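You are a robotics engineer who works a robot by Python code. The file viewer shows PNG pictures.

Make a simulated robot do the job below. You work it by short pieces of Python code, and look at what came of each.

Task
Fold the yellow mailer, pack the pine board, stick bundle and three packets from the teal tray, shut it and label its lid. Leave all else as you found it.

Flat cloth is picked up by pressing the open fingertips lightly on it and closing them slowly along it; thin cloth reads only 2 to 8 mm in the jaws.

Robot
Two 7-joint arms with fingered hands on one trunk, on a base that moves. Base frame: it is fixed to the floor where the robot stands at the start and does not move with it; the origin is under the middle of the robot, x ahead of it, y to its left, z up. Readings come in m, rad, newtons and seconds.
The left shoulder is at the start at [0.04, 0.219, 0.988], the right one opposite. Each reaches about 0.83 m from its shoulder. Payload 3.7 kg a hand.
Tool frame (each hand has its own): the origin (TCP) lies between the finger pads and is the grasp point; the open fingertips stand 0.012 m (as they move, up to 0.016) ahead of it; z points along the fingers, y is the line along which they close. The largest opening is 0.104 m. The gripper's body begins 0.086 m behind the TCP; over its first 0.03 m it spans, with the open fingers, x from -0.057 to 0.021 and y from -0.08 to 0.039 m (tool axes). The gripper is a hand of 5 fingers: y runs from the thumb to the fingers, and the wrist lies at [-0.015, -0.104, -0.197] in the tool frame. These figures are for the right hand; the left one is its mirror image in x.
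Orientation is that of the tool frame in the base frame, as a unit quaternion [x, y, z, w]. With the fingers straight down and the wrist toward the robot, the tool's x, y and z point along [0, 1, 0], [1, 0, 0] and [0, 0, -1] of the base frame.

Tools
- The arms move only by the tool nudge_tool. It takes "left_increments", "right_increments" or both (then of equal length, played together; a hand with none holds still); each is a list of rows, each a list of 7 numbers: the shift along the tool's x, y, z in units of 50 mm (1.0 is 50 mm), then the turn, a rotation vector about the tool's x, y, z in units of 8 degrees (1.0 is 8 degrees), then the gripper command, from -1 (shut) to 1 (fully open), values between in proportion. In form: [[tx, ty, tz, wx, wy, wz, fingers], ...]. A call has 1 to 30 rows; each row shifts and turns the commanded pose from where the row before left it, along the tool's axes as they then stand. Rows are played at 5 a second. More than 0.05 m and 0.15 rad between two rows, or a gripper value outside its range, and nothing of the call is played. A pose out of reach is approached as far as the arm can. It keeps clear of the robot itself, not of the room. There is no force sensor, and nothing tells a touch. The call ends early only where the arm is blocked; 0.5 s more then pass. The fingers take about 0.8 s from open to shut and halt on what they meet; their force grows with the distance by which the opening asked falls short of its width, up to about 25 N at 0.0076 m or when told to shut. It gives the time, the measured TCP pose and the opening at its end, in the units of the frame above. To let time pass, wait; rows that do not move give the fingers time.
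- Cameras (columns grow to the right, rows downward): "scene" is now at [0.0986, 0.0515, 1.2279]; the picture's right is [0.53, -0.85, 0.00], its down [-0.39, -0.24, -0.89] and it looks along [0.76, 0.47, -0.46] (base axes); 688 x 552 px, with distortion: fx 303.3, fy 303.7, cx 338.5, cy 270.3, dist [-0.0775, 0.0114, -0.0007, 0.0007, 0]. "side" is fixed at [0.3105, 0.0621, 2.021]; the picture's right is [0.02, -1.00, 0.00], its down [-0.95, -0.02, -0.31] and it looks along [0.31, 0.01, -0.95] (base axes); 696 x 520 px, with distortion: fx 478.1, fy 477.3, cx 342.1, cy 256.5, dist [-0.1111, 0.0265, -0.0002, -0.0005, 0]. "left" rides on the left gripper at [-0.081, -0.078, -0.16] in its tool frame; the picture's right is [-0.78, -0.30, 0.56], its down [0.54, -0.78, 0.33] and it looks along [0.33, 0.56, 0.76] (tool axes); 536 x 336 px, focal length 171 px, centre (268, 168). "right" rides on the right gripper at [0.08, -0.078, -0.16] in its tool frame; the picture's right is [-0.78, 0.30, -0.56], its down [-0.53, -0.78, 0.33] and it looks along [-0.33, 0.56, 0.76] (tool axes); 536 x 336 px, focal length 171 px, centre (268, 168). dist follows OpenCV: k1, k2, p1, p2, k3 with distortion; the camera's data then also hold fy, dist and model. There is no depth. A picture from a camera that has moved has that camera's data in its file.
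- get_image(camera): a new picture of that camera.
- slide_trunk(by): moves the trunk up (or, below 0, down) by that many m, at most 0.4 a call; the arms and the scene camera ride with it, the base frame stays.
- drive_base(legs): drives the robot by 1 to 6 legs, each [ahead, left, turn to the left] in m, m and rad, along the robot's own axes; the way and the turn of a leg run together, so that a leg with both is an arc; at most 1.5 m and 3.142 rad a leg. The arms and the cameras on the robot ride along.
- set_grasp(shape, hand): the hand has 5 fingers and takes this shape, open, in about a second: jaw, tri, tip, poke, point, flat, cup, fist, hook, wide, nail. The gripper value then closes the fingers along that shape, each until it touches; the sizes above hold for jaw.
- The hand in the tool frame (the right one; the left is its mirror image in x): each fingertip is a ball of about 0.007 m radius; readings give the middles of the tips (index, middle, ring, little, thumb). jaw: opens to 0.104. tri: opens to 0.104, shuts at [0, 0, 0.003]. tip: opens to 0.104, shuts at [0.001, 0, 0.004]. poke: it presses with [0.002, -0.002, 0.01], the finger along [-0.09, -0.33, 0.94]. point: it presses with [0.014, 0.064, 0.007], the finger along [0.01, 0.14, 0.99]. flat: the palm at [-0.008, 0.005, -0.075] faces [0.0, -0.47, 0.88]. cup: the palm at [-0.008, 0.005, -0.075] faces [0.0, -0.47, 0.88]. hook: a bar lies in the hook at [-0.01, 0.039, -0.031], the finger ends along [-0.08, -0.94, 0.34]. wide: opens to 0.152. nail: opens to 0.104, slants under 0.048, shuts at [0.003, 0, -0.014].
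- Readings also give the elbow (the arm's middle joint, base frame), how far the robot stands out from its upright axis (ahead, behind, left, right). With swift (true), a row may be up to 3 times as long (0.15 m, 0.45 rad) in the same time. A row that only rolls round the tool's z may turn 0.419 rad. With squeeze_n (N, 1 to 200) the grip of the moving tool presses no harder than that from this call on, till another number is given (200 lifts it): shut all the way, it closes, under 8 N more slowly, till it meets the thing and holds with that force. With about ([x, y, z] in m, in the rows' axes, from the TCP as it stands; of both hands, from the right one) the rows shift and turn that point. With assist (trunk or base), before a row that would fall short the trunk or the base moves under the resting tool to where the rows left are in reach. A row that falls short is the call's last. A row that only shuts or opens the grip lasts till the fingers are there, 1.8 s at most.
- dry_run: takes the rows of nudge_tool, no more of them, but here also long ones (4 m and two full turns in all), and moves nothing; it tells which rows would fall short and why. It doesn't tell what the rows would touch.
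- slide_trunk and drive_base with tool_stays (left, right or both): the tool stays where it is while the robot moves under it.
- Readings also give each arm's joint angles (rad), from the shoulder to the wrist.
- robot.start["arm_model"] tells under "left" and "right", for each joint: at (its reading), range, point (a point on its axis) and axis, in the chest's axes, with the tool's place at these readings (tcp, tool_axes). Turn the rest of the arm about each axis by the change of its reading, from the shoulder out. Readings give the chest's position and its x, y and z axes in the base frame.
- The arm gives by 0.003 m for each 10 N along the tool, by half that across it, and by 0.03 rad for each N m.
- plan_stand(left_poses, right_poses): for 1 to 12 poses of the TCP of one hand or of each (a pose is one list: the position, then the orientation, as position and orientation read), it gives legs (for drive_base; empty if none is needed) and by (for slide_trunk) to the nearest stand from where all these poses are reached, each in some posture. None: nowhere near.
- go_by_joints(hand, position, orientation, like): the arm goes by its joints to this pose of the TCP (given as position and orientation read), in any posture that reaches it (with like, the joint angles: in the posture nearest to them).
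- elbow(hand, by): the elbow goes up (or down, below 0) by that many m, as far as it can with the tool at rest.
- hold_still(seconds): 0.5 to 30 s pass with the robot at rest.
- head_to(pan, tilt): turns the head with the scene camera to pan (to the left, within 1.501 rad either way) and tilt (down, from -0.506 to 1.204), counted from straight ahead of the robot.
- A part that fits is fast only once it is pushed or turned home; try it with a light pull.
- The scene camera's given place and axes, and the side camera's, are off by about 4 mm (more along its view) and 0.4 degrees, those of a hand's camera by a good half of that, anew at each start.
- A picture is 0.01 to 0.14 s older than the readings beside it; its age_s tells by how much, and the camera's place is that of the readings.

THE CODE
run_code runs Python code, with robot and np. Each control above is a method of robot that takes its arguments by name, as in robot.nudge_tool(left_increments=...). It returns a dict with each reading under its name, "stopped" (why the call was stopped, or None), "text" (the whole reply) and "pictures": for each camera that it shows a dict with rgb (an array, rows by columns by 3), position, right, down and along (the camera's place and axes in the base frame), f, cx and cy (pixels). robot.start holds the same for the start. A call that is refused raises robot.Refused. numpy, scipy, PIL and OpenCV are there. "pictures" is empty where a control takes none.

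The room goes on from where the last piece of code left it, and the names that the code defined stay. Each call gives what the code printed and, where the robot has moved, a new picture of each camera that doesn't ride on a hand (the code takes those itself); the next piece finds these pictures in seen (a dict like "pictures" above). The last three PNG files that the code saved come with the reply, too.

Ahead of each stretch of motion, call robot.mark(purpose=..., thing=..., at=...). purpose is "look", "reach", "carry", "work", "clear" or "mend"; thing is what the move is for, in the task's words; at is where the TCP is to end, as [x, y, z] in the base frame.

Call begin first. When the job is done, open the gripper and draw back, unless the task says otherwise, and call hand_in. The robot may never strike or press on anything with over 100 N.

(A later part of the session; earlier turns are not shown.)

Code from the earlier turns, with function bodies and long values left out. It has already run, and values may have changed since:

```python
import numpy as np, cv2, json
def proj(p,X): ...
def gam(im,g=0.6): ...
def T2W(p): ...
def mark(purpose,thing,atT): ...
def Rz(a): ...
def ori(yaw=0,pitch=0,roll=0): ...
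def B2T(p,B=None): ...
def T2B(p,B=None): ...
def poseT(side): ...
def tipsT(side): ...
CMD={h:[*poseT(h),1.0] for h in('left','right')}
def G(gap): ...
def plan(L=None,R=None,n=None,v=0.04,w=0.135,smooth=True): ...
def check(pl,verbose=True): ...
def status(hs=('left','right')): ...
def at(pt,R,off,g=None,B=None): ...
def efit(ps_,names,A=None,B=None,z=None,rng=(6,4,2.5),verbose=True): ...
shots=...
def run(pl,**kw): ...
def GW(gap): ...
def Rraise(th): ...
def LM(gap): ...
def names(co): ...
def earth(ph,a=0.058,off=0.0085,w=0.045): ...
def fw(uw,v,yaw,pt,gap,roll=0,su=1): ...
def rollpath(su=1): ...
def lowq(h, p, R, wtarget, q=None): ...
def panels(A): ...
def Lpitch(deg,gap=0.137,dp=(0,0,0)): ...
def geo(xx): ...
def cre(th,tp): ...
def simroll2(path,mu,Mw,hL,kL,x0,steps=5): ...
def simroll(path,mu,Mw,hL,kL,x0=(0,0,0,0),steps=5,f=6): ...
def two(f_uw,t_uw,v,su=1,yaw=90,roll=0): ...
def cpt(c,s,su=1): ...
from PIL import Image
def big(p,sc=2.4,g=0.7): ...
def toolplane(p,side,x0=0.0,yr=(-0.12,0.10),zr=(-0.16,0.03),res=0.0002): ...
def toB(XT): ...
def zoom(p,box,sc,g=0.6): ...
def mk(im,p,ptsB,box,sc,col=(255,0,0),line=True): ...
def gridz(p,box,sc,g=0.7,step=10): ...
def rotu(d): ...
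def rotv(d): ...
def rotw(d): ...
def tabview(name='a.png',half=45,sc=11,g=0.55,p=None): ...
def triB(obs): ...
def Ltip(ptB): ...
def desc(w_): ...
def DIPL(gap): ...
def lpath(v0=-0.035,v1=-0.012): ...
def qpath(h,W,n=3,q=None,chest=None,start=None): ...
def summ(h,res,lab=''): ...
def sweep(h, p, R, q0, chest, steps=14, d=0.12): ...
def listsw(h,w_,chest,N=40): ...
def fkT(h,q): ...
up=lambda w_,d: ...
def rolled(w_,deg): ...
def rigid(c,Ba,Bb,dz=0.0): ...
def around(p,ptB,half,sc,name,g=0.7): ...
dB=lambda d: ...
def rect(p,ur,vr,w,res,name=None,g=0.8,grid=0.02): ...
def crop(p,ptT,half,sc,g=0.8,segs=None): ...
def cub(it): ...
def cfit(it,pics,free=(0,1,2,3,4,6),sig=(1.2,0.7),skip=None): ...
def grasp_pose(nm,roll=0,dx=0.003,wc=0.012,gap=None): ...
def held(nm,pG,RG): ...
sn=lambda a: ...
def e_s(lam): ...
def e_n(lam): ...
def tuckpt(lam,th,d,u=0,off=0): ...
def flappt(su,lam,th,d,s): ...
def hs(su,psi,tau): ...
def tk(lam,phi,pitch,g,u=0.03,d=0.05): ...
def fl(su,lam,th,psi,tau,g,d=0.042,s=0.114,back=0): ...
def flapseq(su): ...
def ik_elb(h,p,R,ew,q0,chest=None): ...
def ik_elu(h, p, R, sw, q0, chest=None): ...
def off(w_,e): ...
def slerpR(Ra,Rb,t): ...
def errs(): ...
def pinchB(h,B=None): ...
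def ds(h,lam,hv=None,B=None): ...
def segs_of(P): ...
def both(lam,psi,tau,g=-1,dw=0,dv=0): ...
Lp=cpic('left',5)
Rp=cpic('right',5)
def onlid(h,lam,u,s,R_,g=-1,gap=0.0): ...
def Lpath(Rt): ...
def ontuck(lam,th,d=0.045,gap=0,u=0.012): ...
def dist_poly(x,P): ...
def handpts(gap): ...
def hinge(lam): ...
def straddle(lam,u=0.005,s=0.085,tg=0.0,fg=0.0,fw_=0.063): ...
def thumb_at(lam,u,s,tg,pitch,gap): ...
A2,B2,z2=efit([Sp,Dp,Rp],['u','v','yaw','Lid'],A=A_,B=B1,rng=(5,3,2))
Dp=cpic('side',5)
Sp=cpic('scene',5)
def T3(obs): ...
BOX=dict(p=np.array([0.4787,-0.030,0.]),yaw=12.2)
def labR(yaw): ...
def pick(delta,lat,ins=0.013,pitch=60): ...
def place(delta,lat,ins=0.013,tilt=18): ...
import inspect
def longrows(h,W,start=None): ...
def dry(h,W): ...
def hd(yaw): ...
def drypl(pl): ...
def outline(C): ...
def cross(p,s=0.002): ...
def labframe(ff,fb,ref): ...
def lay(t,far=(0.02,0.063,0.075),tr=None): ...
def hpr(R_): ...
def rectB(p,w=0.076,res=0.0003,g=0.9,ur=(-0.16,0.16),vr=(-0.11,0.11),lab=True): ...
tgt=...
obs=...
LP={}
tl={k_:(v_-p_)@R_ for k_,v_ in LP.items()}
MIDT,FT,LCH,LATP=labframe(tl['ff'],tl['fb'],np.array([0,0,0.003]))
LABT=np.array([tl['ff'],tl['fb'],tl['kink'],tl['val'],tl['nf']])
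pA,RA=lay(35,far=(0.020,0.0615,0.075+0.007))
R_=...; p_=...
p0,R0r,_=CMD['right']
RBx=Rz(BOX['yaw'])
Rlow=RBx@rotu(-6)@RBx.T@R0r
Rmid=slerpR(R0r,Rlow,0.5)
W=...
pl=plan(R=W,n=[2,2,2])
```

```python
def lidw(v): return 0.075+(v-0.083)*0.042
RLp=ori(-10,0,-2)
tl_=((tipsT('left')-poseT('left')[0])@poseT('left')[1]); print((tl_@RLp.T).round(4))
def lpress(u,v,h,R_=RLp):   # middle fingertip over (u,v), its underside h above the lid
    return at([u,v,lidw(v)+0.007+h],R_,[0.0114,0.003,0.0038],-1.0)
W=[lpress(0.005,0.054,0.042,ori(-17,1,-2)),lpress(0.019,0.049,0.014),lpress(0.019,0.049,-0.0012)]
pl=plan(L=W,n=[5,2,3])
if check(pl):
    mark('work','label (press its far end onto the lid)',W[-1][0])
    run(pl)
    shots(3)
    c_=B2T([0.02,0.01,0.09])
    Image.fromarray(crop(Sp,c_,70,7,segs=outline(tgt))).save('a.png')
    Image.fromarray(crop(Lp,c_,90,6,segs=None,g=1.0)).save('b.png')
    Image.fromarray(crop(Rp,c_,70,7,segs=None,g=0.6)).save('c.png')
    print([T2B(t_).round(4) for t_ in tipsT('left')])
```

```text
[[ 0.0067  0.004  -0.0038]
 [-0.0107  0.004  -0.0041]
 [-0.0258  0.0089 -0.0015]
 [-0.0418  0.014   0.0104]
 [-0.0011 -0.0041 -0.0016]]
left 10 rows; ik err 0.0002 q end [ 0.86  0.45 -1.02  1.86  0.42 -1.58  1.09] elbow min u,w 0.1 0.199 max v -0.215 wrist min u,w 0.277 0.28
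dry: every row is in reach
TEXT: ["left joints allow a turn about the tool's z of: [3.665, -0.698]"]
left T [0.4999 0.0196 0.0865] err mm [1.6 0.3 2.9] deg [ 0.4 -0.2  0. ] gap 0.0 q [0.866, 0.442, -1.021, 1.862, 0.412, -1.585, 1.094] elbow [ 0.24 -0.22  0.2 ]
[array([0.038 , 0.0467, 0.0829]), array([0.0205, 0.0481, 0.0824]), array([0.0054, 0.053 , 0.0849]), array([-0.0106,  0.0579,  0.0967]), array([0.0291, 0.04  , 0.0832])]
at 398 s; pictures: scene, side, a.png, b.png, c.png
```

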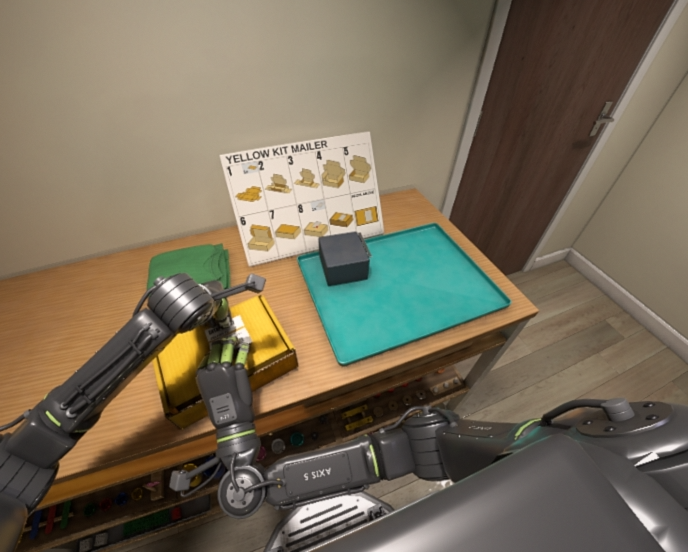

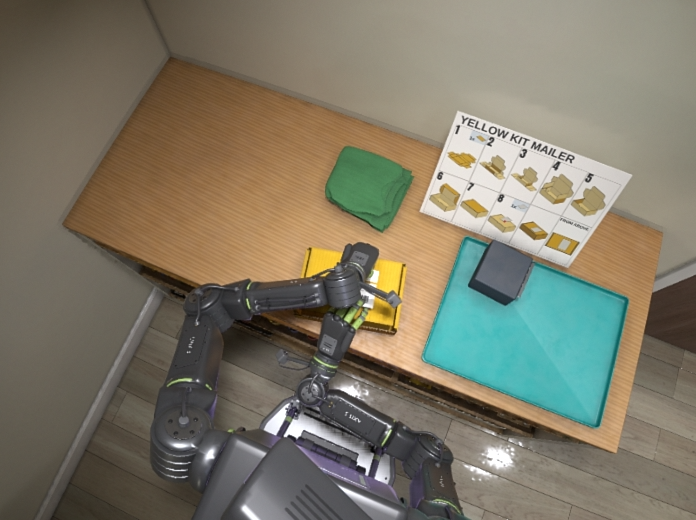

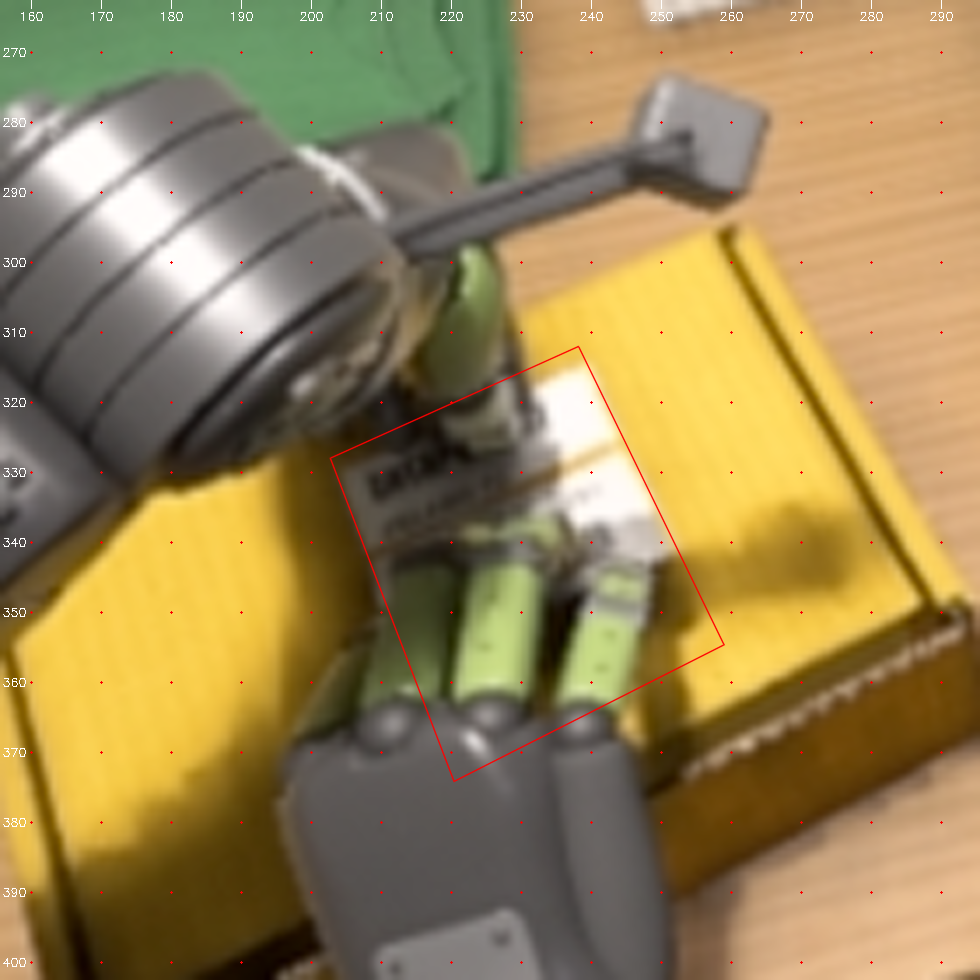

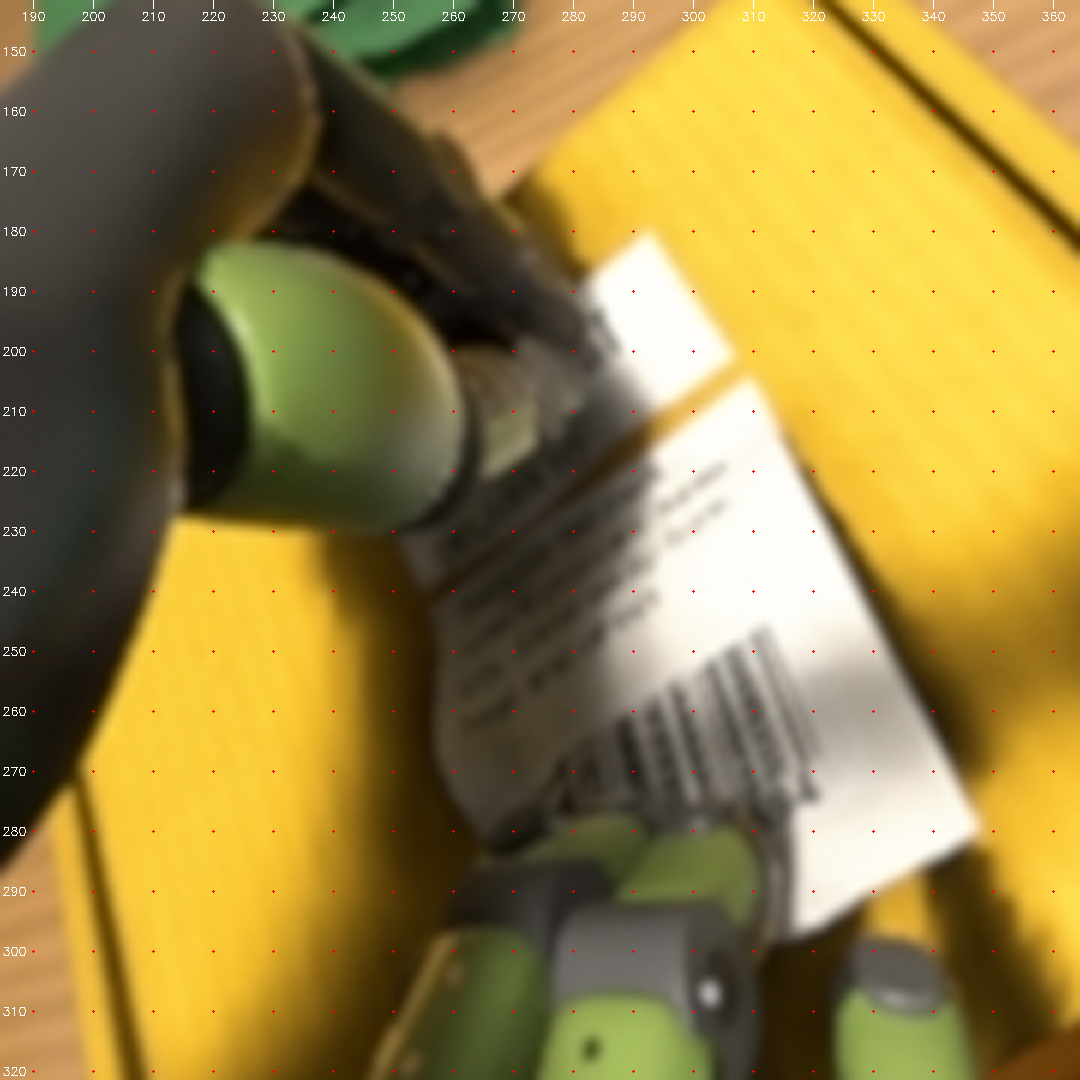

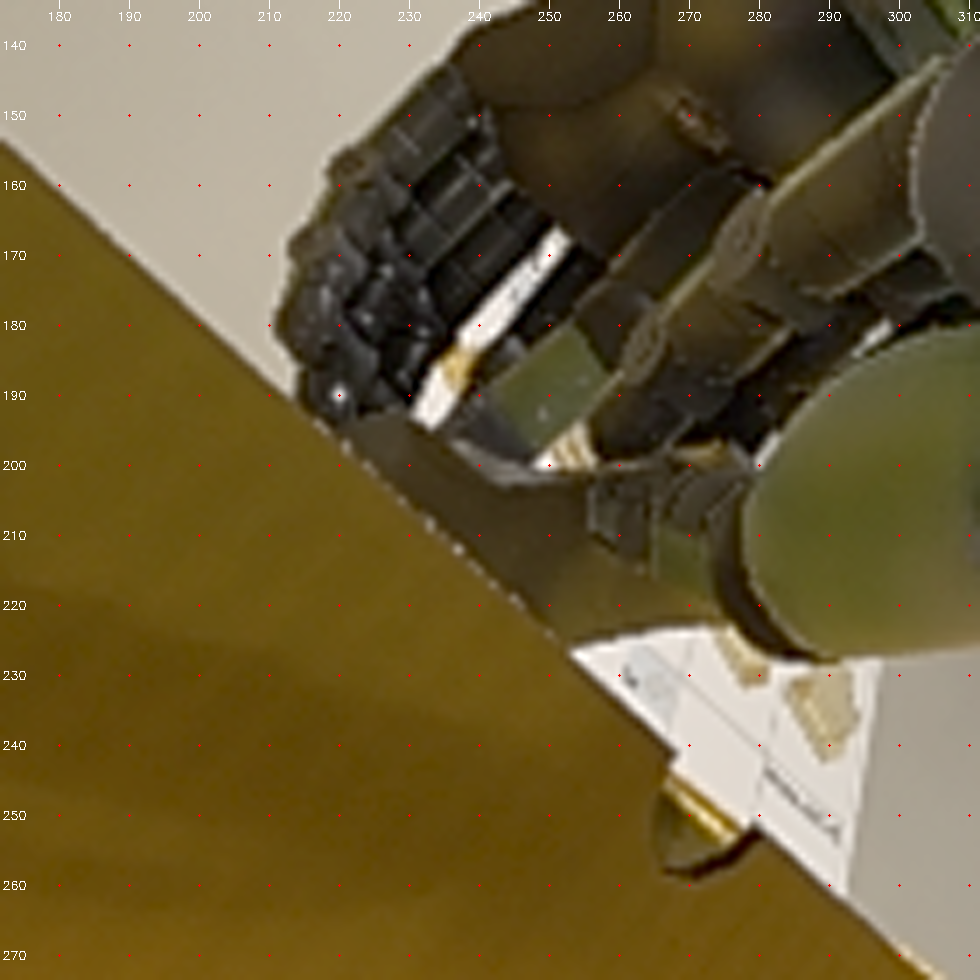

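```python
p0,R0r,_=CMD['right']; h_=R0r[:,2].copy(); h_[2]=0; h_/=np.linalg.norm(h_)
Rout=ori(8,52)
W=[(p0+[0,0,0.003],R0r,G(0.014)),(p0-0.028*h_+[0.002,0,0.006],R0r,G(0.016)),(np.array([0.56,-0.125,0.135]),Rout,G(0.02))]
pl0=plan(R=[(p0,R0r,G(0.012))],n=[1])
pl=plan(R=W,n=[1,3,4])
if check(pl):
    mark('clear','label',W[-1][0])
    run(pl0)
    pl=plan(R=W[1:],n=[3,4]); run(pl)
    shots(3)
    c_=B2T([0.02,0.01,0.08])
    Image.fromarray(crop(Sp,c_,70,7,segs=outline(tgt))).save('a.png')
    Image.fromarray(crop(Lp,c_,90,6,segs=None,g=1.0)).save('b.png')
    Image.fromarray(crop(Rp,c_,70,7,segs=None,g=0.7)).save('c.png')
    status()
```

```text
right 8 rows; ik err 0.0001 q end [ 0.28  0.36 -1.39  2.25 -1.13 -1.4   1.21] elbow min u,w 0.779 0.081 max v -0.327 wrist min u,w 0.487 0.078
dry: every row is in reach
TEXT: ["right joints allow a turn about the tool's z of: [0.349, -3.142]"]
right T [ 0.495  -0.0625  0.1106] err mm [ 0.3  0.3 -0.4] deg [ 0.1  0.4 -0. ] gap 0.0153 q [0.389, 0.028, -1.447, 1.574, -1.497, -1.496, 1.361] elbow [ 0.78 -0.33  0.09]
TEXT: ["right joints allow a turn about the tool's z of: [1.047, -4.014]"]
right T [ 0.5609 -0.1244  0.1348] err mm [ 0.9  0.6 -0.2] deg [-0.  0.  0.] gap 0.02 q [0.283, 0.367, -1.386, 2.255, -1.119, -1.395, 1.21] elbow [ 0.89 -0.36  0.09]
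left T [0.5003 0.0199 0.0861] err mm [2.1 0.6 2.5] deg [ 0.5 -0.1  0. ] gap 0.0 q [0.866, 0.442, -1.023, 1.859, 0.41, -1.581, 1.093] elbow [ 0.24 -0.22  0.2 ]
right T [ 0.5609 -0.1244  0.1348] err mm [ 0.9  0.6 -0.2] deg [-0.  0.  0.] gap 0.02 q [0.283, 0.367, -1.386, 2.255, -1.119, -1.395, 1.21] elbow [ 0.89 -0.36  0.09]
at 402 s; pictures: scene, side, a.png, b.png, c.png
```

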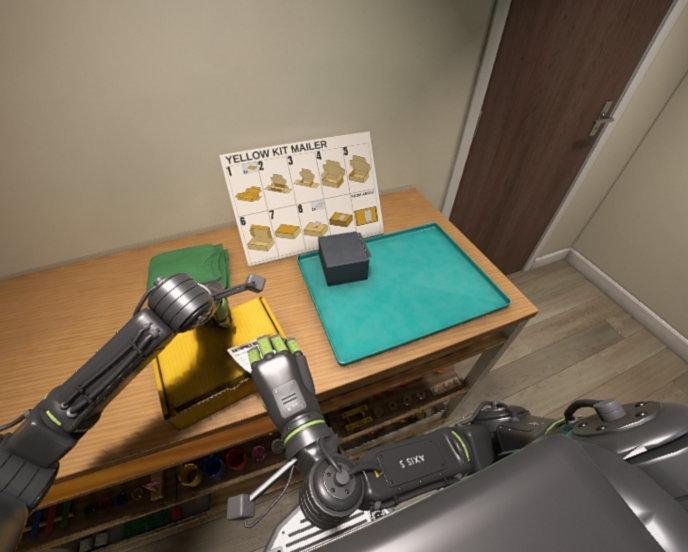

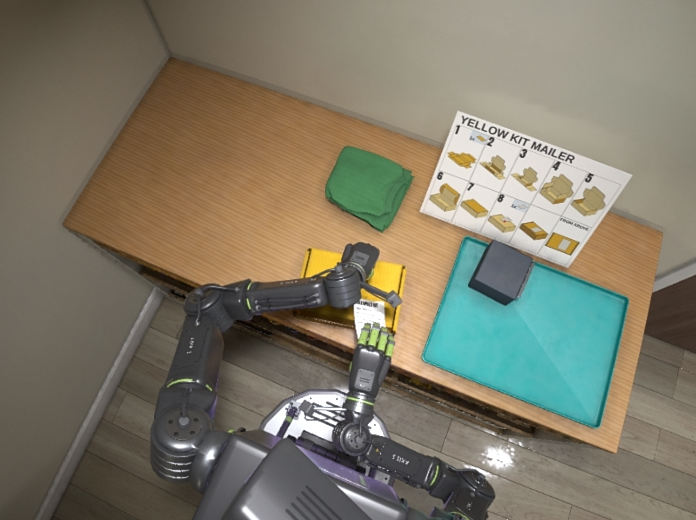

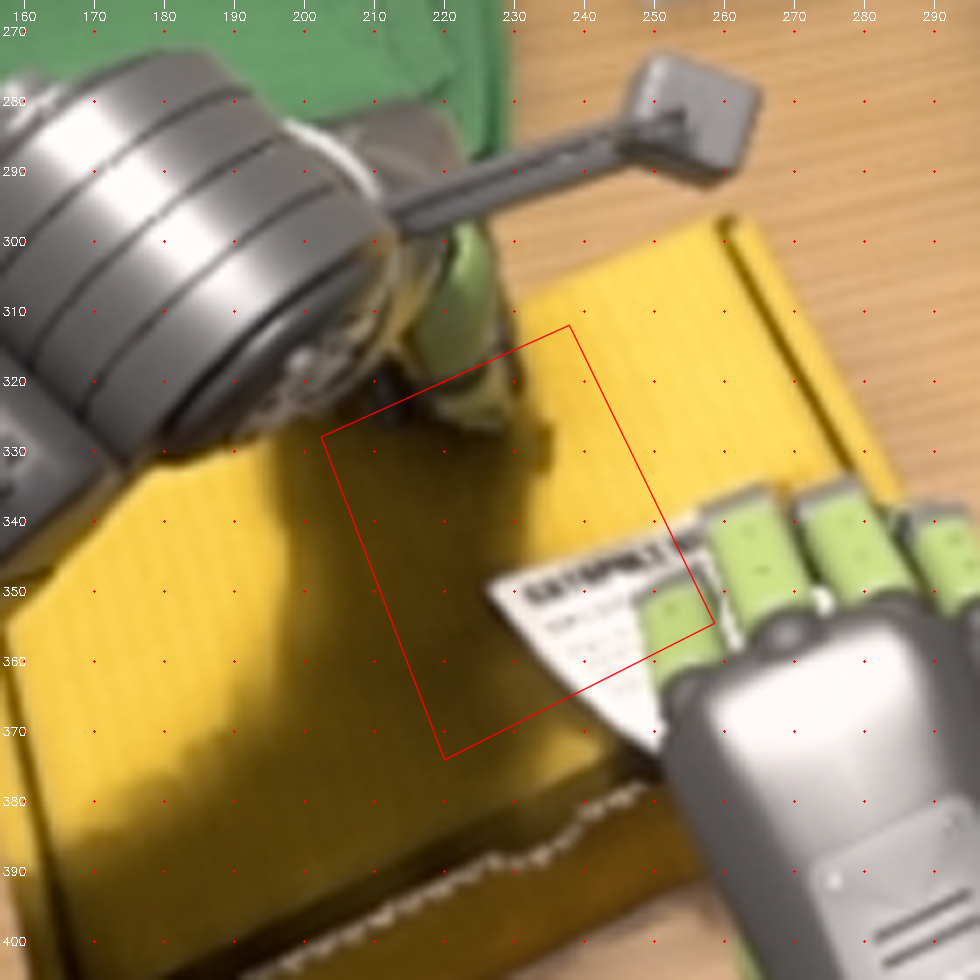

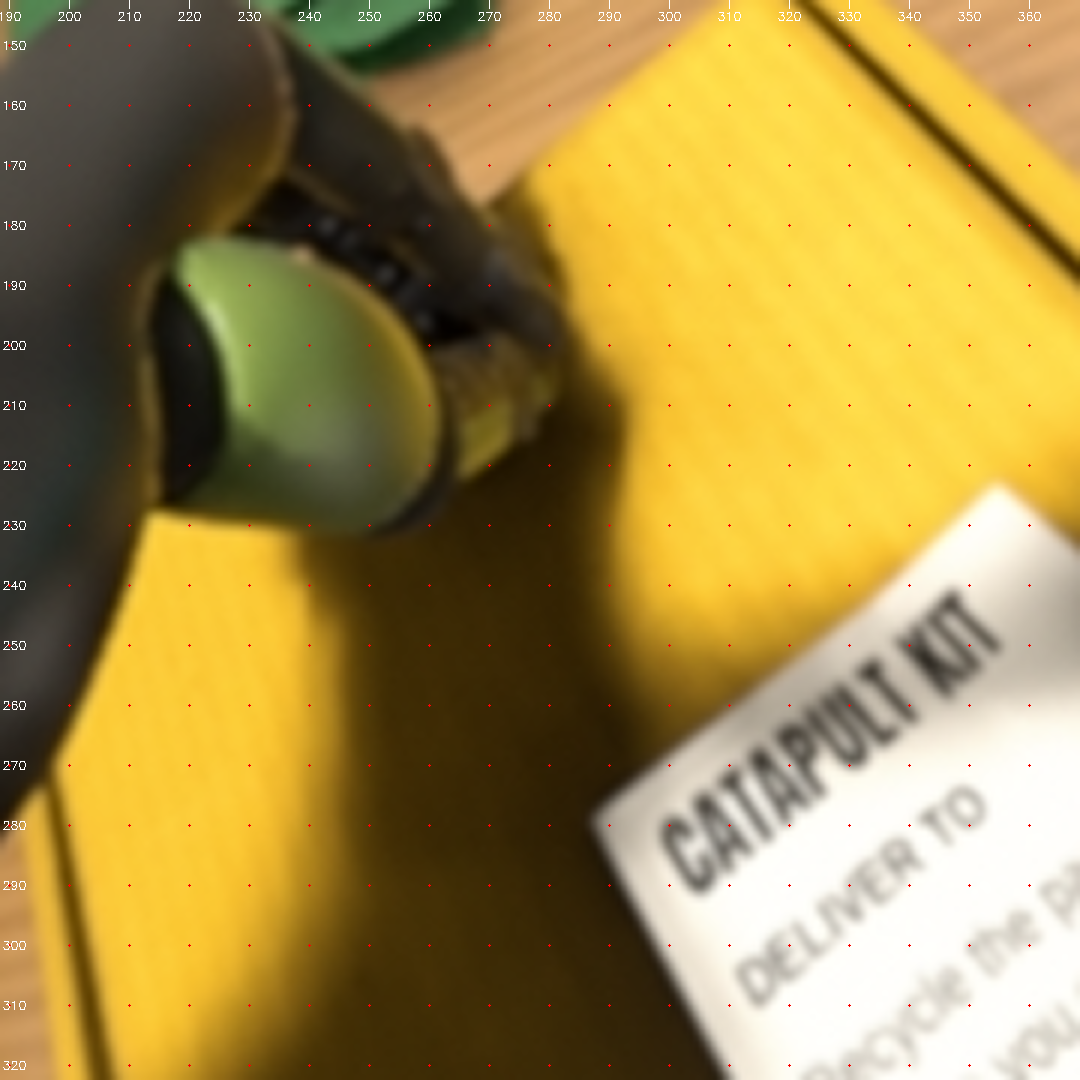

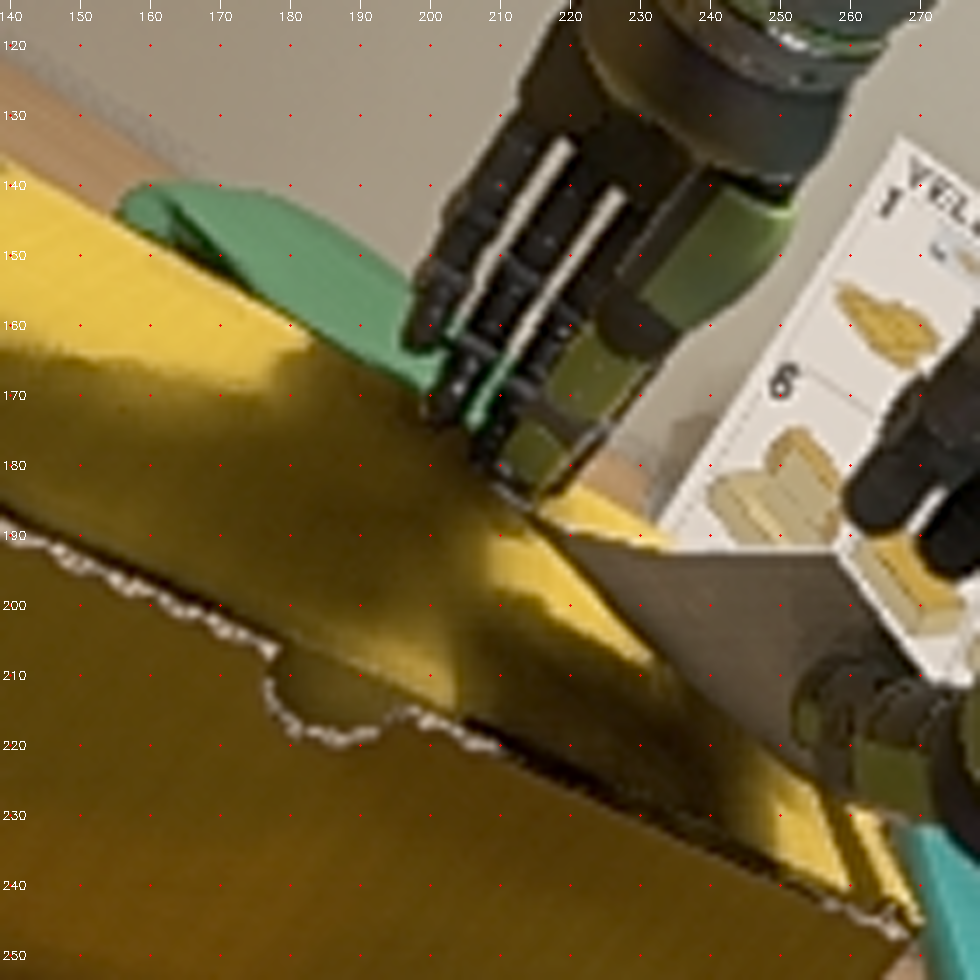

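```python
Image.fromarray(np.array(Image.fromarray(Lp['rgb']).resize((1340,840),Image.BICUBIC))).save('a.png')
p_,R_=poseT('right')
segs=sum([cross(t_) for t_ in tipsT('right')],[])
Image.fromarray(crop(Dp,p_+[0,0.04,-0.02],40,13,segs=segs)).save('b.png')
Image.fromarray(crop(Rp,p_+[0,0.03,-0.02],45,12,segs=segs,g=0.55)).save('c.png')
print([T2B(t_).round(4) for t_ in tipsT('right')],[T2B(t_).round(4) for t_ in tipsT('left')])
```

```text
[array([ 0.056 , -0.095 ,  0.1457]), array([ 0.0729, -0.0969,  0.146 ]), array([ 0.0882, -0.1003,  0.1479]), array([ 0.1025, -0.1106,  0.1574]), array([ 0.06  , -0.1195,  0.1184])] [array([0.0385, 0.0469, 0.0825]), array([0.021 , 0.0483, 0.082 ]), array([0.0059, 0.0531, 0.0845]), array([-0.0101,  0.0581,  0.0964]), array([0.0296, 0.0414, 0.0838])]
at 402 s; pictures: a.png, b.png, c.png
```

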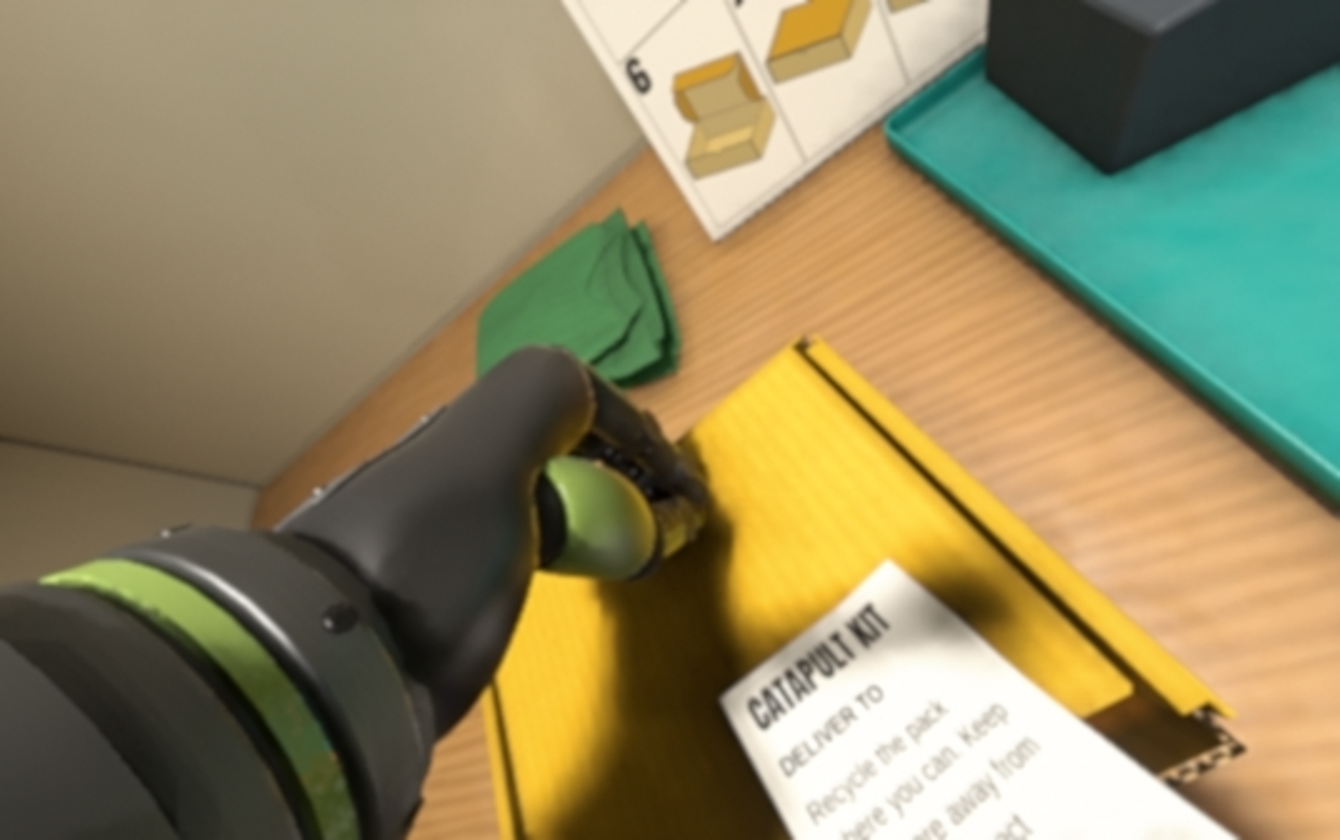

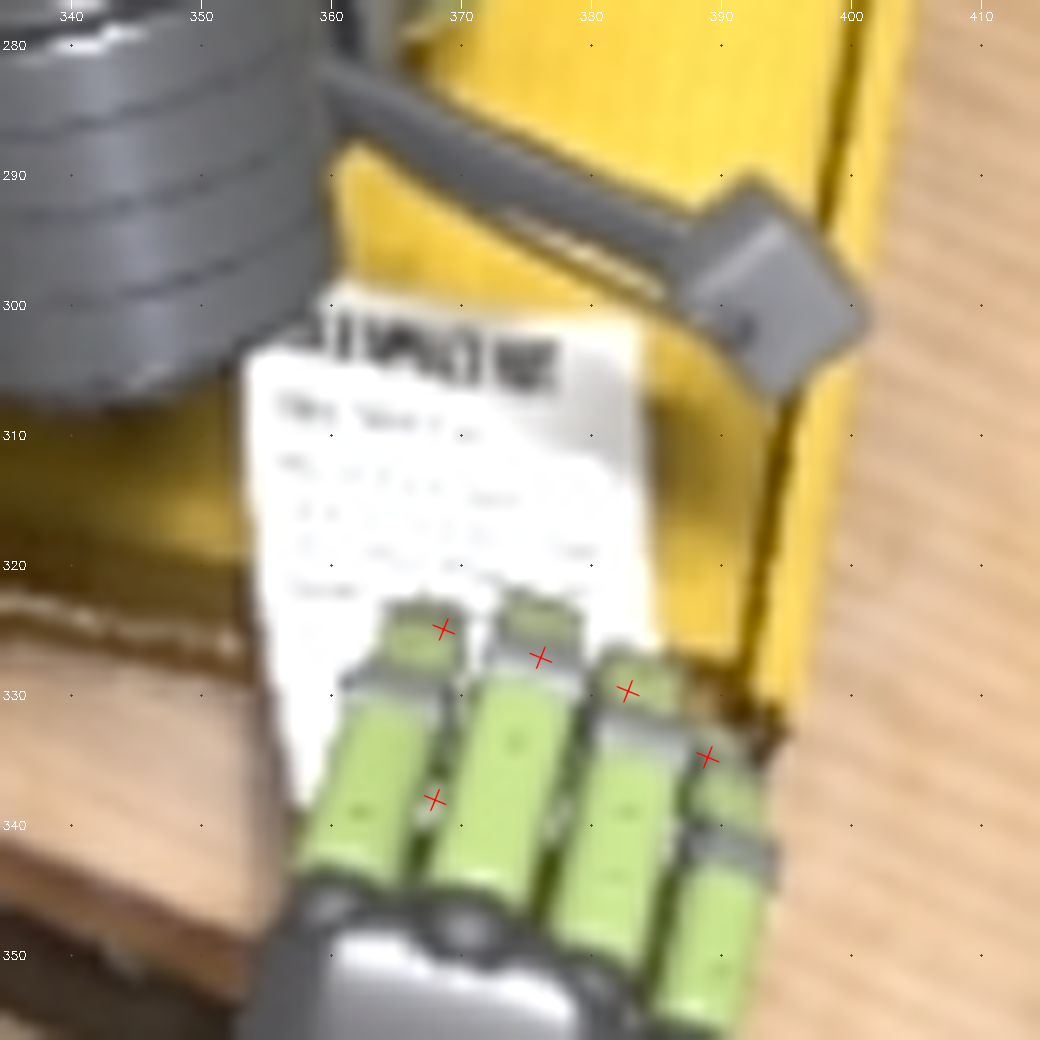

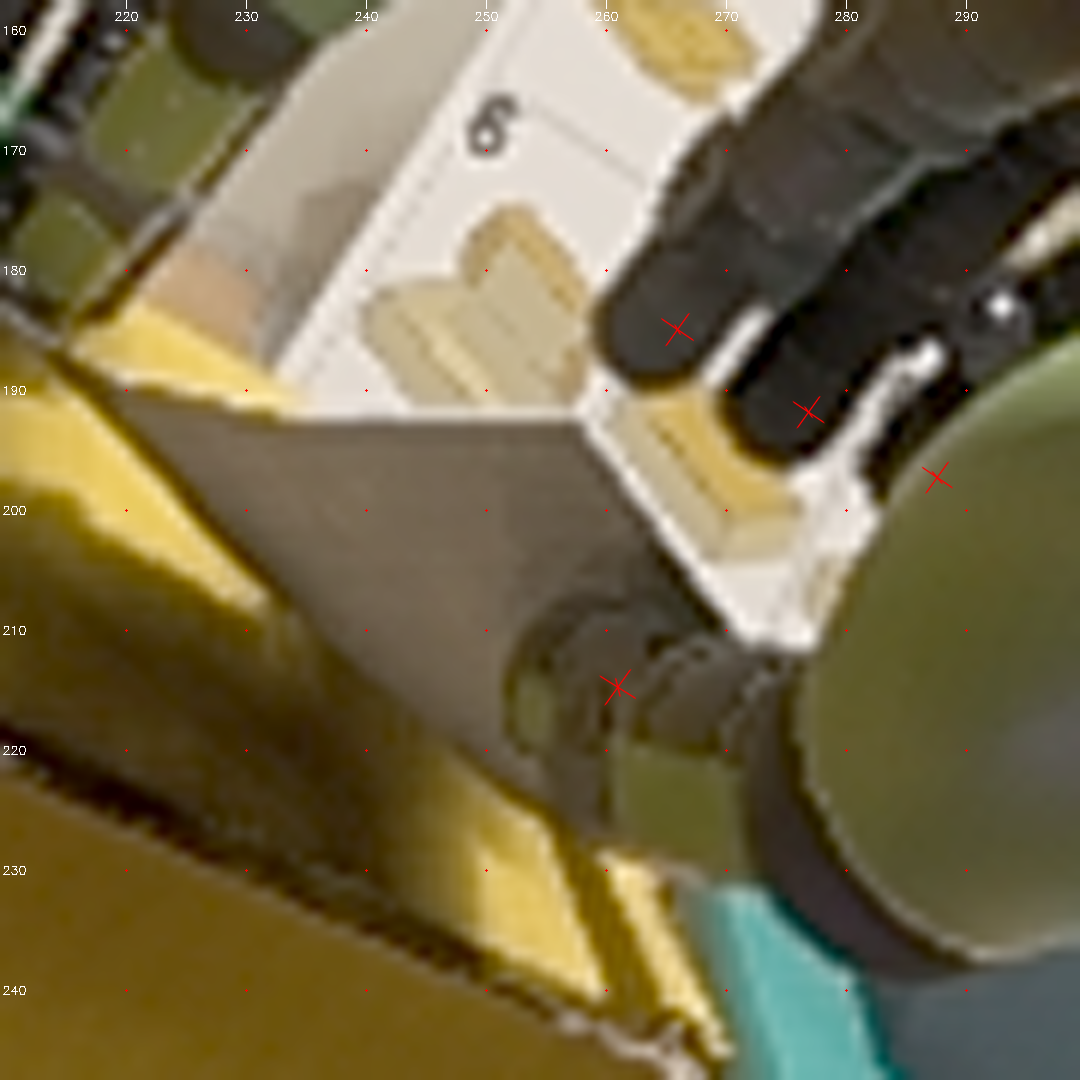

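```python
print('ff',T2B(T3([(Sp,(226,348.8)),(Lp,(286.5,279))])[0]),T3([(Sp,(226,348.8)),(Lp,(286.5,279))])[1])
print('ff3',T2B(T3([(Sp,(226,348.8)),(Lp,(286.5,279)),(Dp,(353,297))])[0]))
x=T3([(Dp,(384,301)),(Lp,(355,222.5))]); print('fb',T2B(x[0]),x[1], 'in R',proj(Rp,T2W(x[0])))
x=T3([(Sp,(226,348.8)),(Lp,(286.5,279))]); print('ff in R',proj(Rp,T2W(x[0])),proj(Dp,T2W(x[0])))
x=T3([(Dp,(359,344)),(Rp,(257.7,192.5))]); print('nf',T2B(x[0]),x[1])
Image.fromarray(rectB(Sp,res=0.00035)).save('a.png'); Image.fromarray(rectB(Dp,res=0.00035)).save('b.png'); Image.fromarray(rectB(Lp,res=0.00035,w=0.073)).save('c.png')
```

```text
ff [ 0.01082654 -0.02746421  0.09478453] 2.2
ff3 [ 0.0104983  -0.02709936  0.0942982 ]
fb [ 0.08502656 -0.01932045  0.07461669] 1.6 in R [[241.42359663 211.58361725]]
ff in R [[209.15697288 182.36242022]] [[353.2380255  297.28559378]]
nf [ 0.03797921 -0.13715542  0.14063466] 4.0
at 402 s; pictures: a.png, b.png, c.png
```

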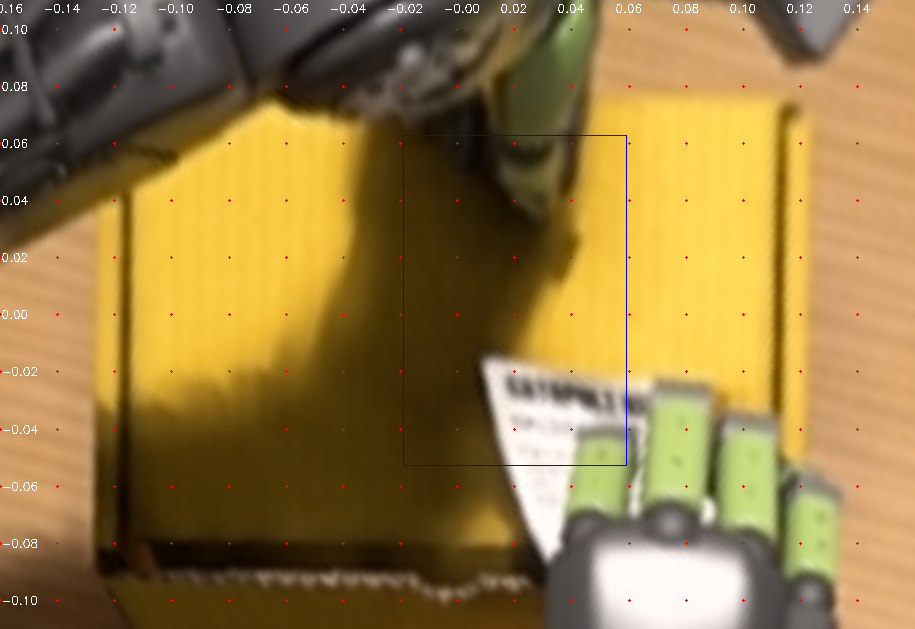

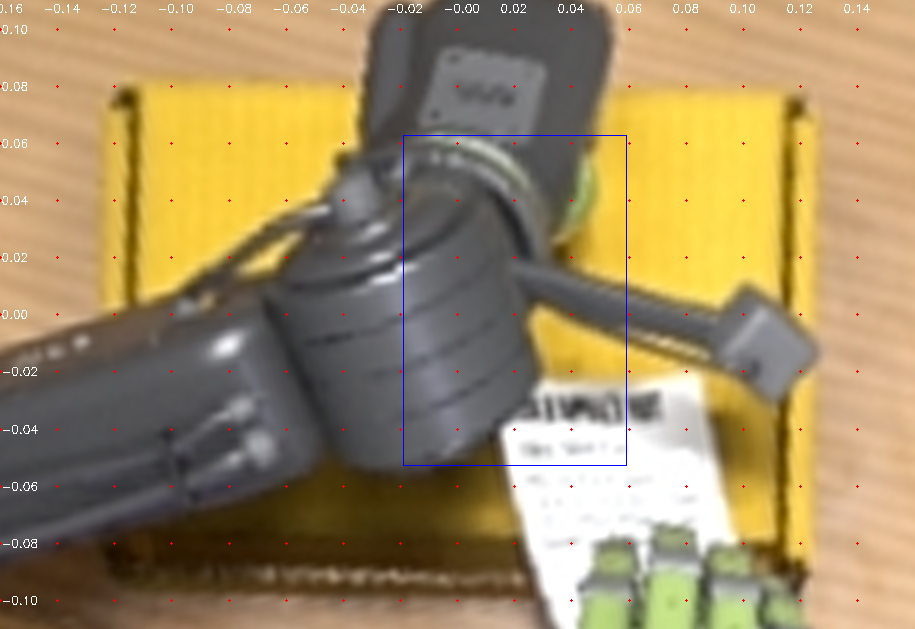

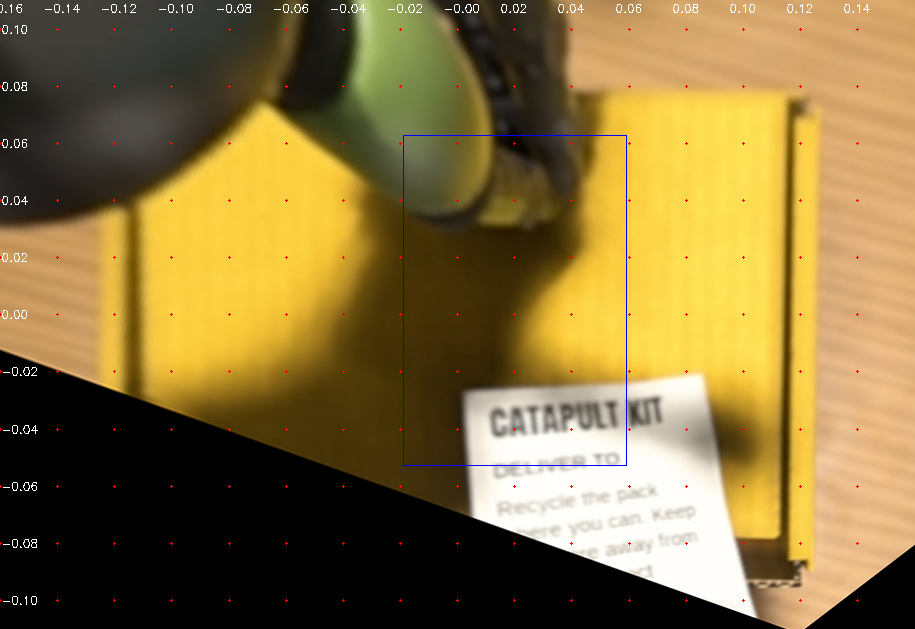

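```python
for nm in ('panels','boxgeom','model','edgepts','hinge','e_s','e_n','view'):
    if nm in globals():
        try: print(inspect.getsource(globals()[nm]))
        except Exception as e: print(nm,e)
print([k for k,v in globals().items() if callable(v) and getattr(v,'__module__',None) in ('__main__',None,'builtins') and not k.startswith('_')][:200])
A3,B3,_=efit([Sp,Dp],['u','v','yaw'],A=A2,B={'p':BOX['p']+np.array([0.001,-0.004,0]),'yaw':11.8})
```

```text
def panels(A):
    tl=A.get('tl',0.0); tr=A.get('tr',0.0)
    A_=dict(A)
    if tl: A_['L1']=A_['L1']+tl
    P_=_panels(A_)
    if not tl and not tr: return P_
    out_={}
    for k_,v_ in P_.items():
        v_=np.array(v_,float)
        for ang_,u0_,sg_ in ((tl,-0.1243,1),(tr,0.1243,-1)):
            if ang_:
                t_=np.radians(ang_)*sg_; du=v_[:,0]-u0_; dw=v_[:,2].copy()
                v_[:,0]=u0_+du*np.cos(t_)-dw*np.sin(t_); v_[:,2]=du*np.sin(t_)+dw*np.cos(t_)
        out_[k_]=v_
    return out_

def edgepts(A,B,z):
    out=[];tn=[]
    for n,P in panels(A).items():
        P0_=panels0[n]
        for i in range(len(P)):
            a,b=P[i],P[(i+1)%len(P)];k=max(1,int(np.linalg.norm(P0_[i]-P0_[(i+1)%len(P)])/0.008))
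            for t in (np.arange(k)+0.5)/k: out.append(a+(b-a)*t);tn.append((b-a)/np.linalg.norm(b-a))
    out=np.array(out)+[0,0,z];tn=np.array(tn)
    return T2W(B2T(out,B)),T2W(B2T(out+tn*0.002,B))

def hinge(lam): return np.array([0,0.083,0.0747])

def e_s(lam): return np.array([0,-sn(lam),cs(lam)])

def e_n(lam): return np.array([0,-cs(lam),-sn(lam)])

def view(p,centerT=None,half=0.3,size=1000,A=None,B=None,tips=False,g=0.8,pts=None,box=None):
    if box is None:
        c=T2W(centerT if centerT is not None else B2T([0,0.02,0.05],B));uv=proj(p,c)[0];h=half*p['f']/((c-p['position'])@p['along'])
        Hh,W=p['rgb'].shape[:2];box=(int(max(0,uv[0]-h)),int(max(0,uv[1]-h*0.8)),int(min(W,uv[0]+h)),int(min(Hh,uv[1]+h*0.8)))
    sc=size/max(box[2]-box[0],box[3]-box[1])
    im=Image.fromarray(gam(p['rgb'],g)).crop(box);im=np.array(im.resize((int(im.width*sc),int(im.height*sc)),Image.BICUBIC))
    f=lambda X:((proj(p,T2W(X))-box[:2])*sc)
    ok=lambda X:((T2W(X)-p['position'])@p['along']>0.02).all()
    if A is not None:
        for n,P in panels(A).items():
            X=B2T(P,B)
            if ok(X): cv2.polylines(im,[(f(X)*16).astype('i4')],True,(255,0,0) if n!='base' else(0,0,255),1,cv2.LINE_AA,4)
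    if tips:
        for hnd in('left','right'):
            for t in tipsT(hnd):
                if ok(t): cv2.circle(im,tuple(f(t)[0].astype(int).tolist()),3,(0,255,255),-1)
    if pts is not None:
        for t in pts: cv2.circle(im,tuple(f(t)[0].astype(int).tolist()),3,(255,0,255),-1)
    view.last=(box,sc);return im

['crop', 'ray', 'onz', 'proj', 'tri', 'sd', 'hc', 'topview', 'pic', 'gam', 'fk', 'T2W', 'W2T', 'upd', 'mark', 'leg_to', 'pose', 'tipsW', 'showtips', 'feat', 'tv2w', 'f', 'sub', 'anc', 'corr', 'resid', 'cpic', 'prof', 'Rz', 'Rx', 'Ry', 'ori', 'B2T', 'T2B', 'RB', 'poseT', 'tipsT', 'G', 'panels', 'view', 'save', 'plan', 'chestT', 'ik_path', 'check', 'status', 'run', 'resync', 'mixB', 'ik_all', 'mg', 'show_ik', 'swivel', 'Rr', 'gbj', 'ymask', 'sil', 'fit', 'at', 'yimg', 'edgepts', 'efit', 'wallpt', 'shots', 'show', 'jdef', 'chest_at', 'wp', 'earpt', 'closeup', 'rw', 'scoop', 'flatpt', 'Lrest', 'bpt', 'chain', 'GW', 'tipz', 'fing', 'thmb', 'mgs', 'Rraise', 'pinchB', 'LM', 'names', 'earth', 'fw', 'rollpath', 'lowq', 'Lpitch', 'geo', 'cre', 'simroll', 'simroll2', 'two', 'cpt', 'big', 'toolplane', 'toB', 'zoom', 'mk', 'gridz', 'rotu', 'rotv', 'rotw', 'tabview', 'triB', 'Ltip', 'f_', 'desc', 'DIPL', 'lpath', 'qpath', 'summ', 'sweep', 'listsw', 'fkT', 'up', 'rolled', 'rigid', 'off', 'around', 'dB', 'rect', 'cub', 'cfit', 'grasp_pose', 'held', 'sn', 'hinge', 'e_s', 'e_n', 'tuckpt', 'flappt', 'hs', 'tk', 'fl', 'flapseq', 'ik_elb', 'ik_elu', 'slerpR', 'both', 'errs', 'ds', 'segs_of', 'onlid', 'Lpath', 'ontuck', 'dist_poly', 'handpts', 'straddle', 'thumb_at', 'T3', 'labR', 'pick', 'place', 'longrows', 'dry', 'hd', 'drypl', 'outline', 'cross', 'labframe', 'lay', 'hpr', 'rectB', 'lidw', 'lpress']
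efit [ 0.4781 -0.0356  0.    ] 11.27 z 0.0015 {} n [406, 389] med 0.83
at 402 s; pictures: none, as the robot has not moved
```

```python
Pn=panels(dict(A2,Lid=95.5))
for k_ in Pn:
    if k_ in ('Lid','Tk','DR','DL','F','Bk','base'): print(k_,np.round(Pn[k_],4).tolist())
BOX={'p':np.array([0.4783,-0.0345,0.0]),'yaw':11.5}
Image.fromarray(rectB(Sp,res=0.00035)).save('a.png'); Image.fromarray(rectB(Dp,res=0.00035)).save('b.png')
Image.fromarray(np.array(Image.fromarray(gam(Rp['rgb'],0.7)).crop((80,100,300,260)).resize((1320,960),Image.BICUBIC))).save('c.png')
```

```text
base [[-0.1243, -0.0793, 0.0], [0.1243, -0.0793, 0.0], [0.1243, 0.0793, 0.0], [-0.1243, 0.0793, 0.0]]
F [[-0.1203, -0.0793, 0.0], [0.1203, -0.0793, 0.0], [0.1203, -0.0844, 0.0731], [-0.1203, -0.0844, 0.0731]]
Bk [[-0.1203, 0.0793, 0.0], [0.1203, 0.0793, 0.0], [0.1203, 0.0831, 0.0732], [-0.1203, 0.0831, 0.0732]]
Lid [[-0.1125, 0.0831, 0.0732], [0.1125, 0.0831, 0.0732], [0.1125, -0.0715, 0.0664], [-0.1125, -0.0715, 0.0664]]
Tk [[-0.108, -0.0715, 0.0664], [0.108, -0.0715, 0.0664], [0.107, -0.0738, 0.0139], [0.102, -0.0742, 0.0039], [0.09, -0.0745, -0.0011], [-0.09, -0.0745, -0.0011], [-0.102, -0.0742, 0.0039], [-0.107, -0.0738, 0.0139]]
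DR [[0.1125, 0.0817, 0.0731], [0.1125, 0.0773, 0.0604], [0.1125, 0.067, 0.045], [0.1125, 0.0448, 0.024], [0.1125, 0.0166, 0.0062], [0.1125, -0.0394, 0.0038], [0.1125, -0.0641, 0.0668]]
DL [[-0.1125, 0.0817, 0.0731], [-0.1125, 0.0773, 0.0604], [-0.1125, 0.067, 0.045], [-0.1125, 0.0448, 0.024], [-0.1125, 0.0166, 0.0062], [-0.1125, -0.0394, 0.0038], [-0.1125, -0.0641, 0.0668]]
at 402 s; pictures: a.png, b.png, c.png
```

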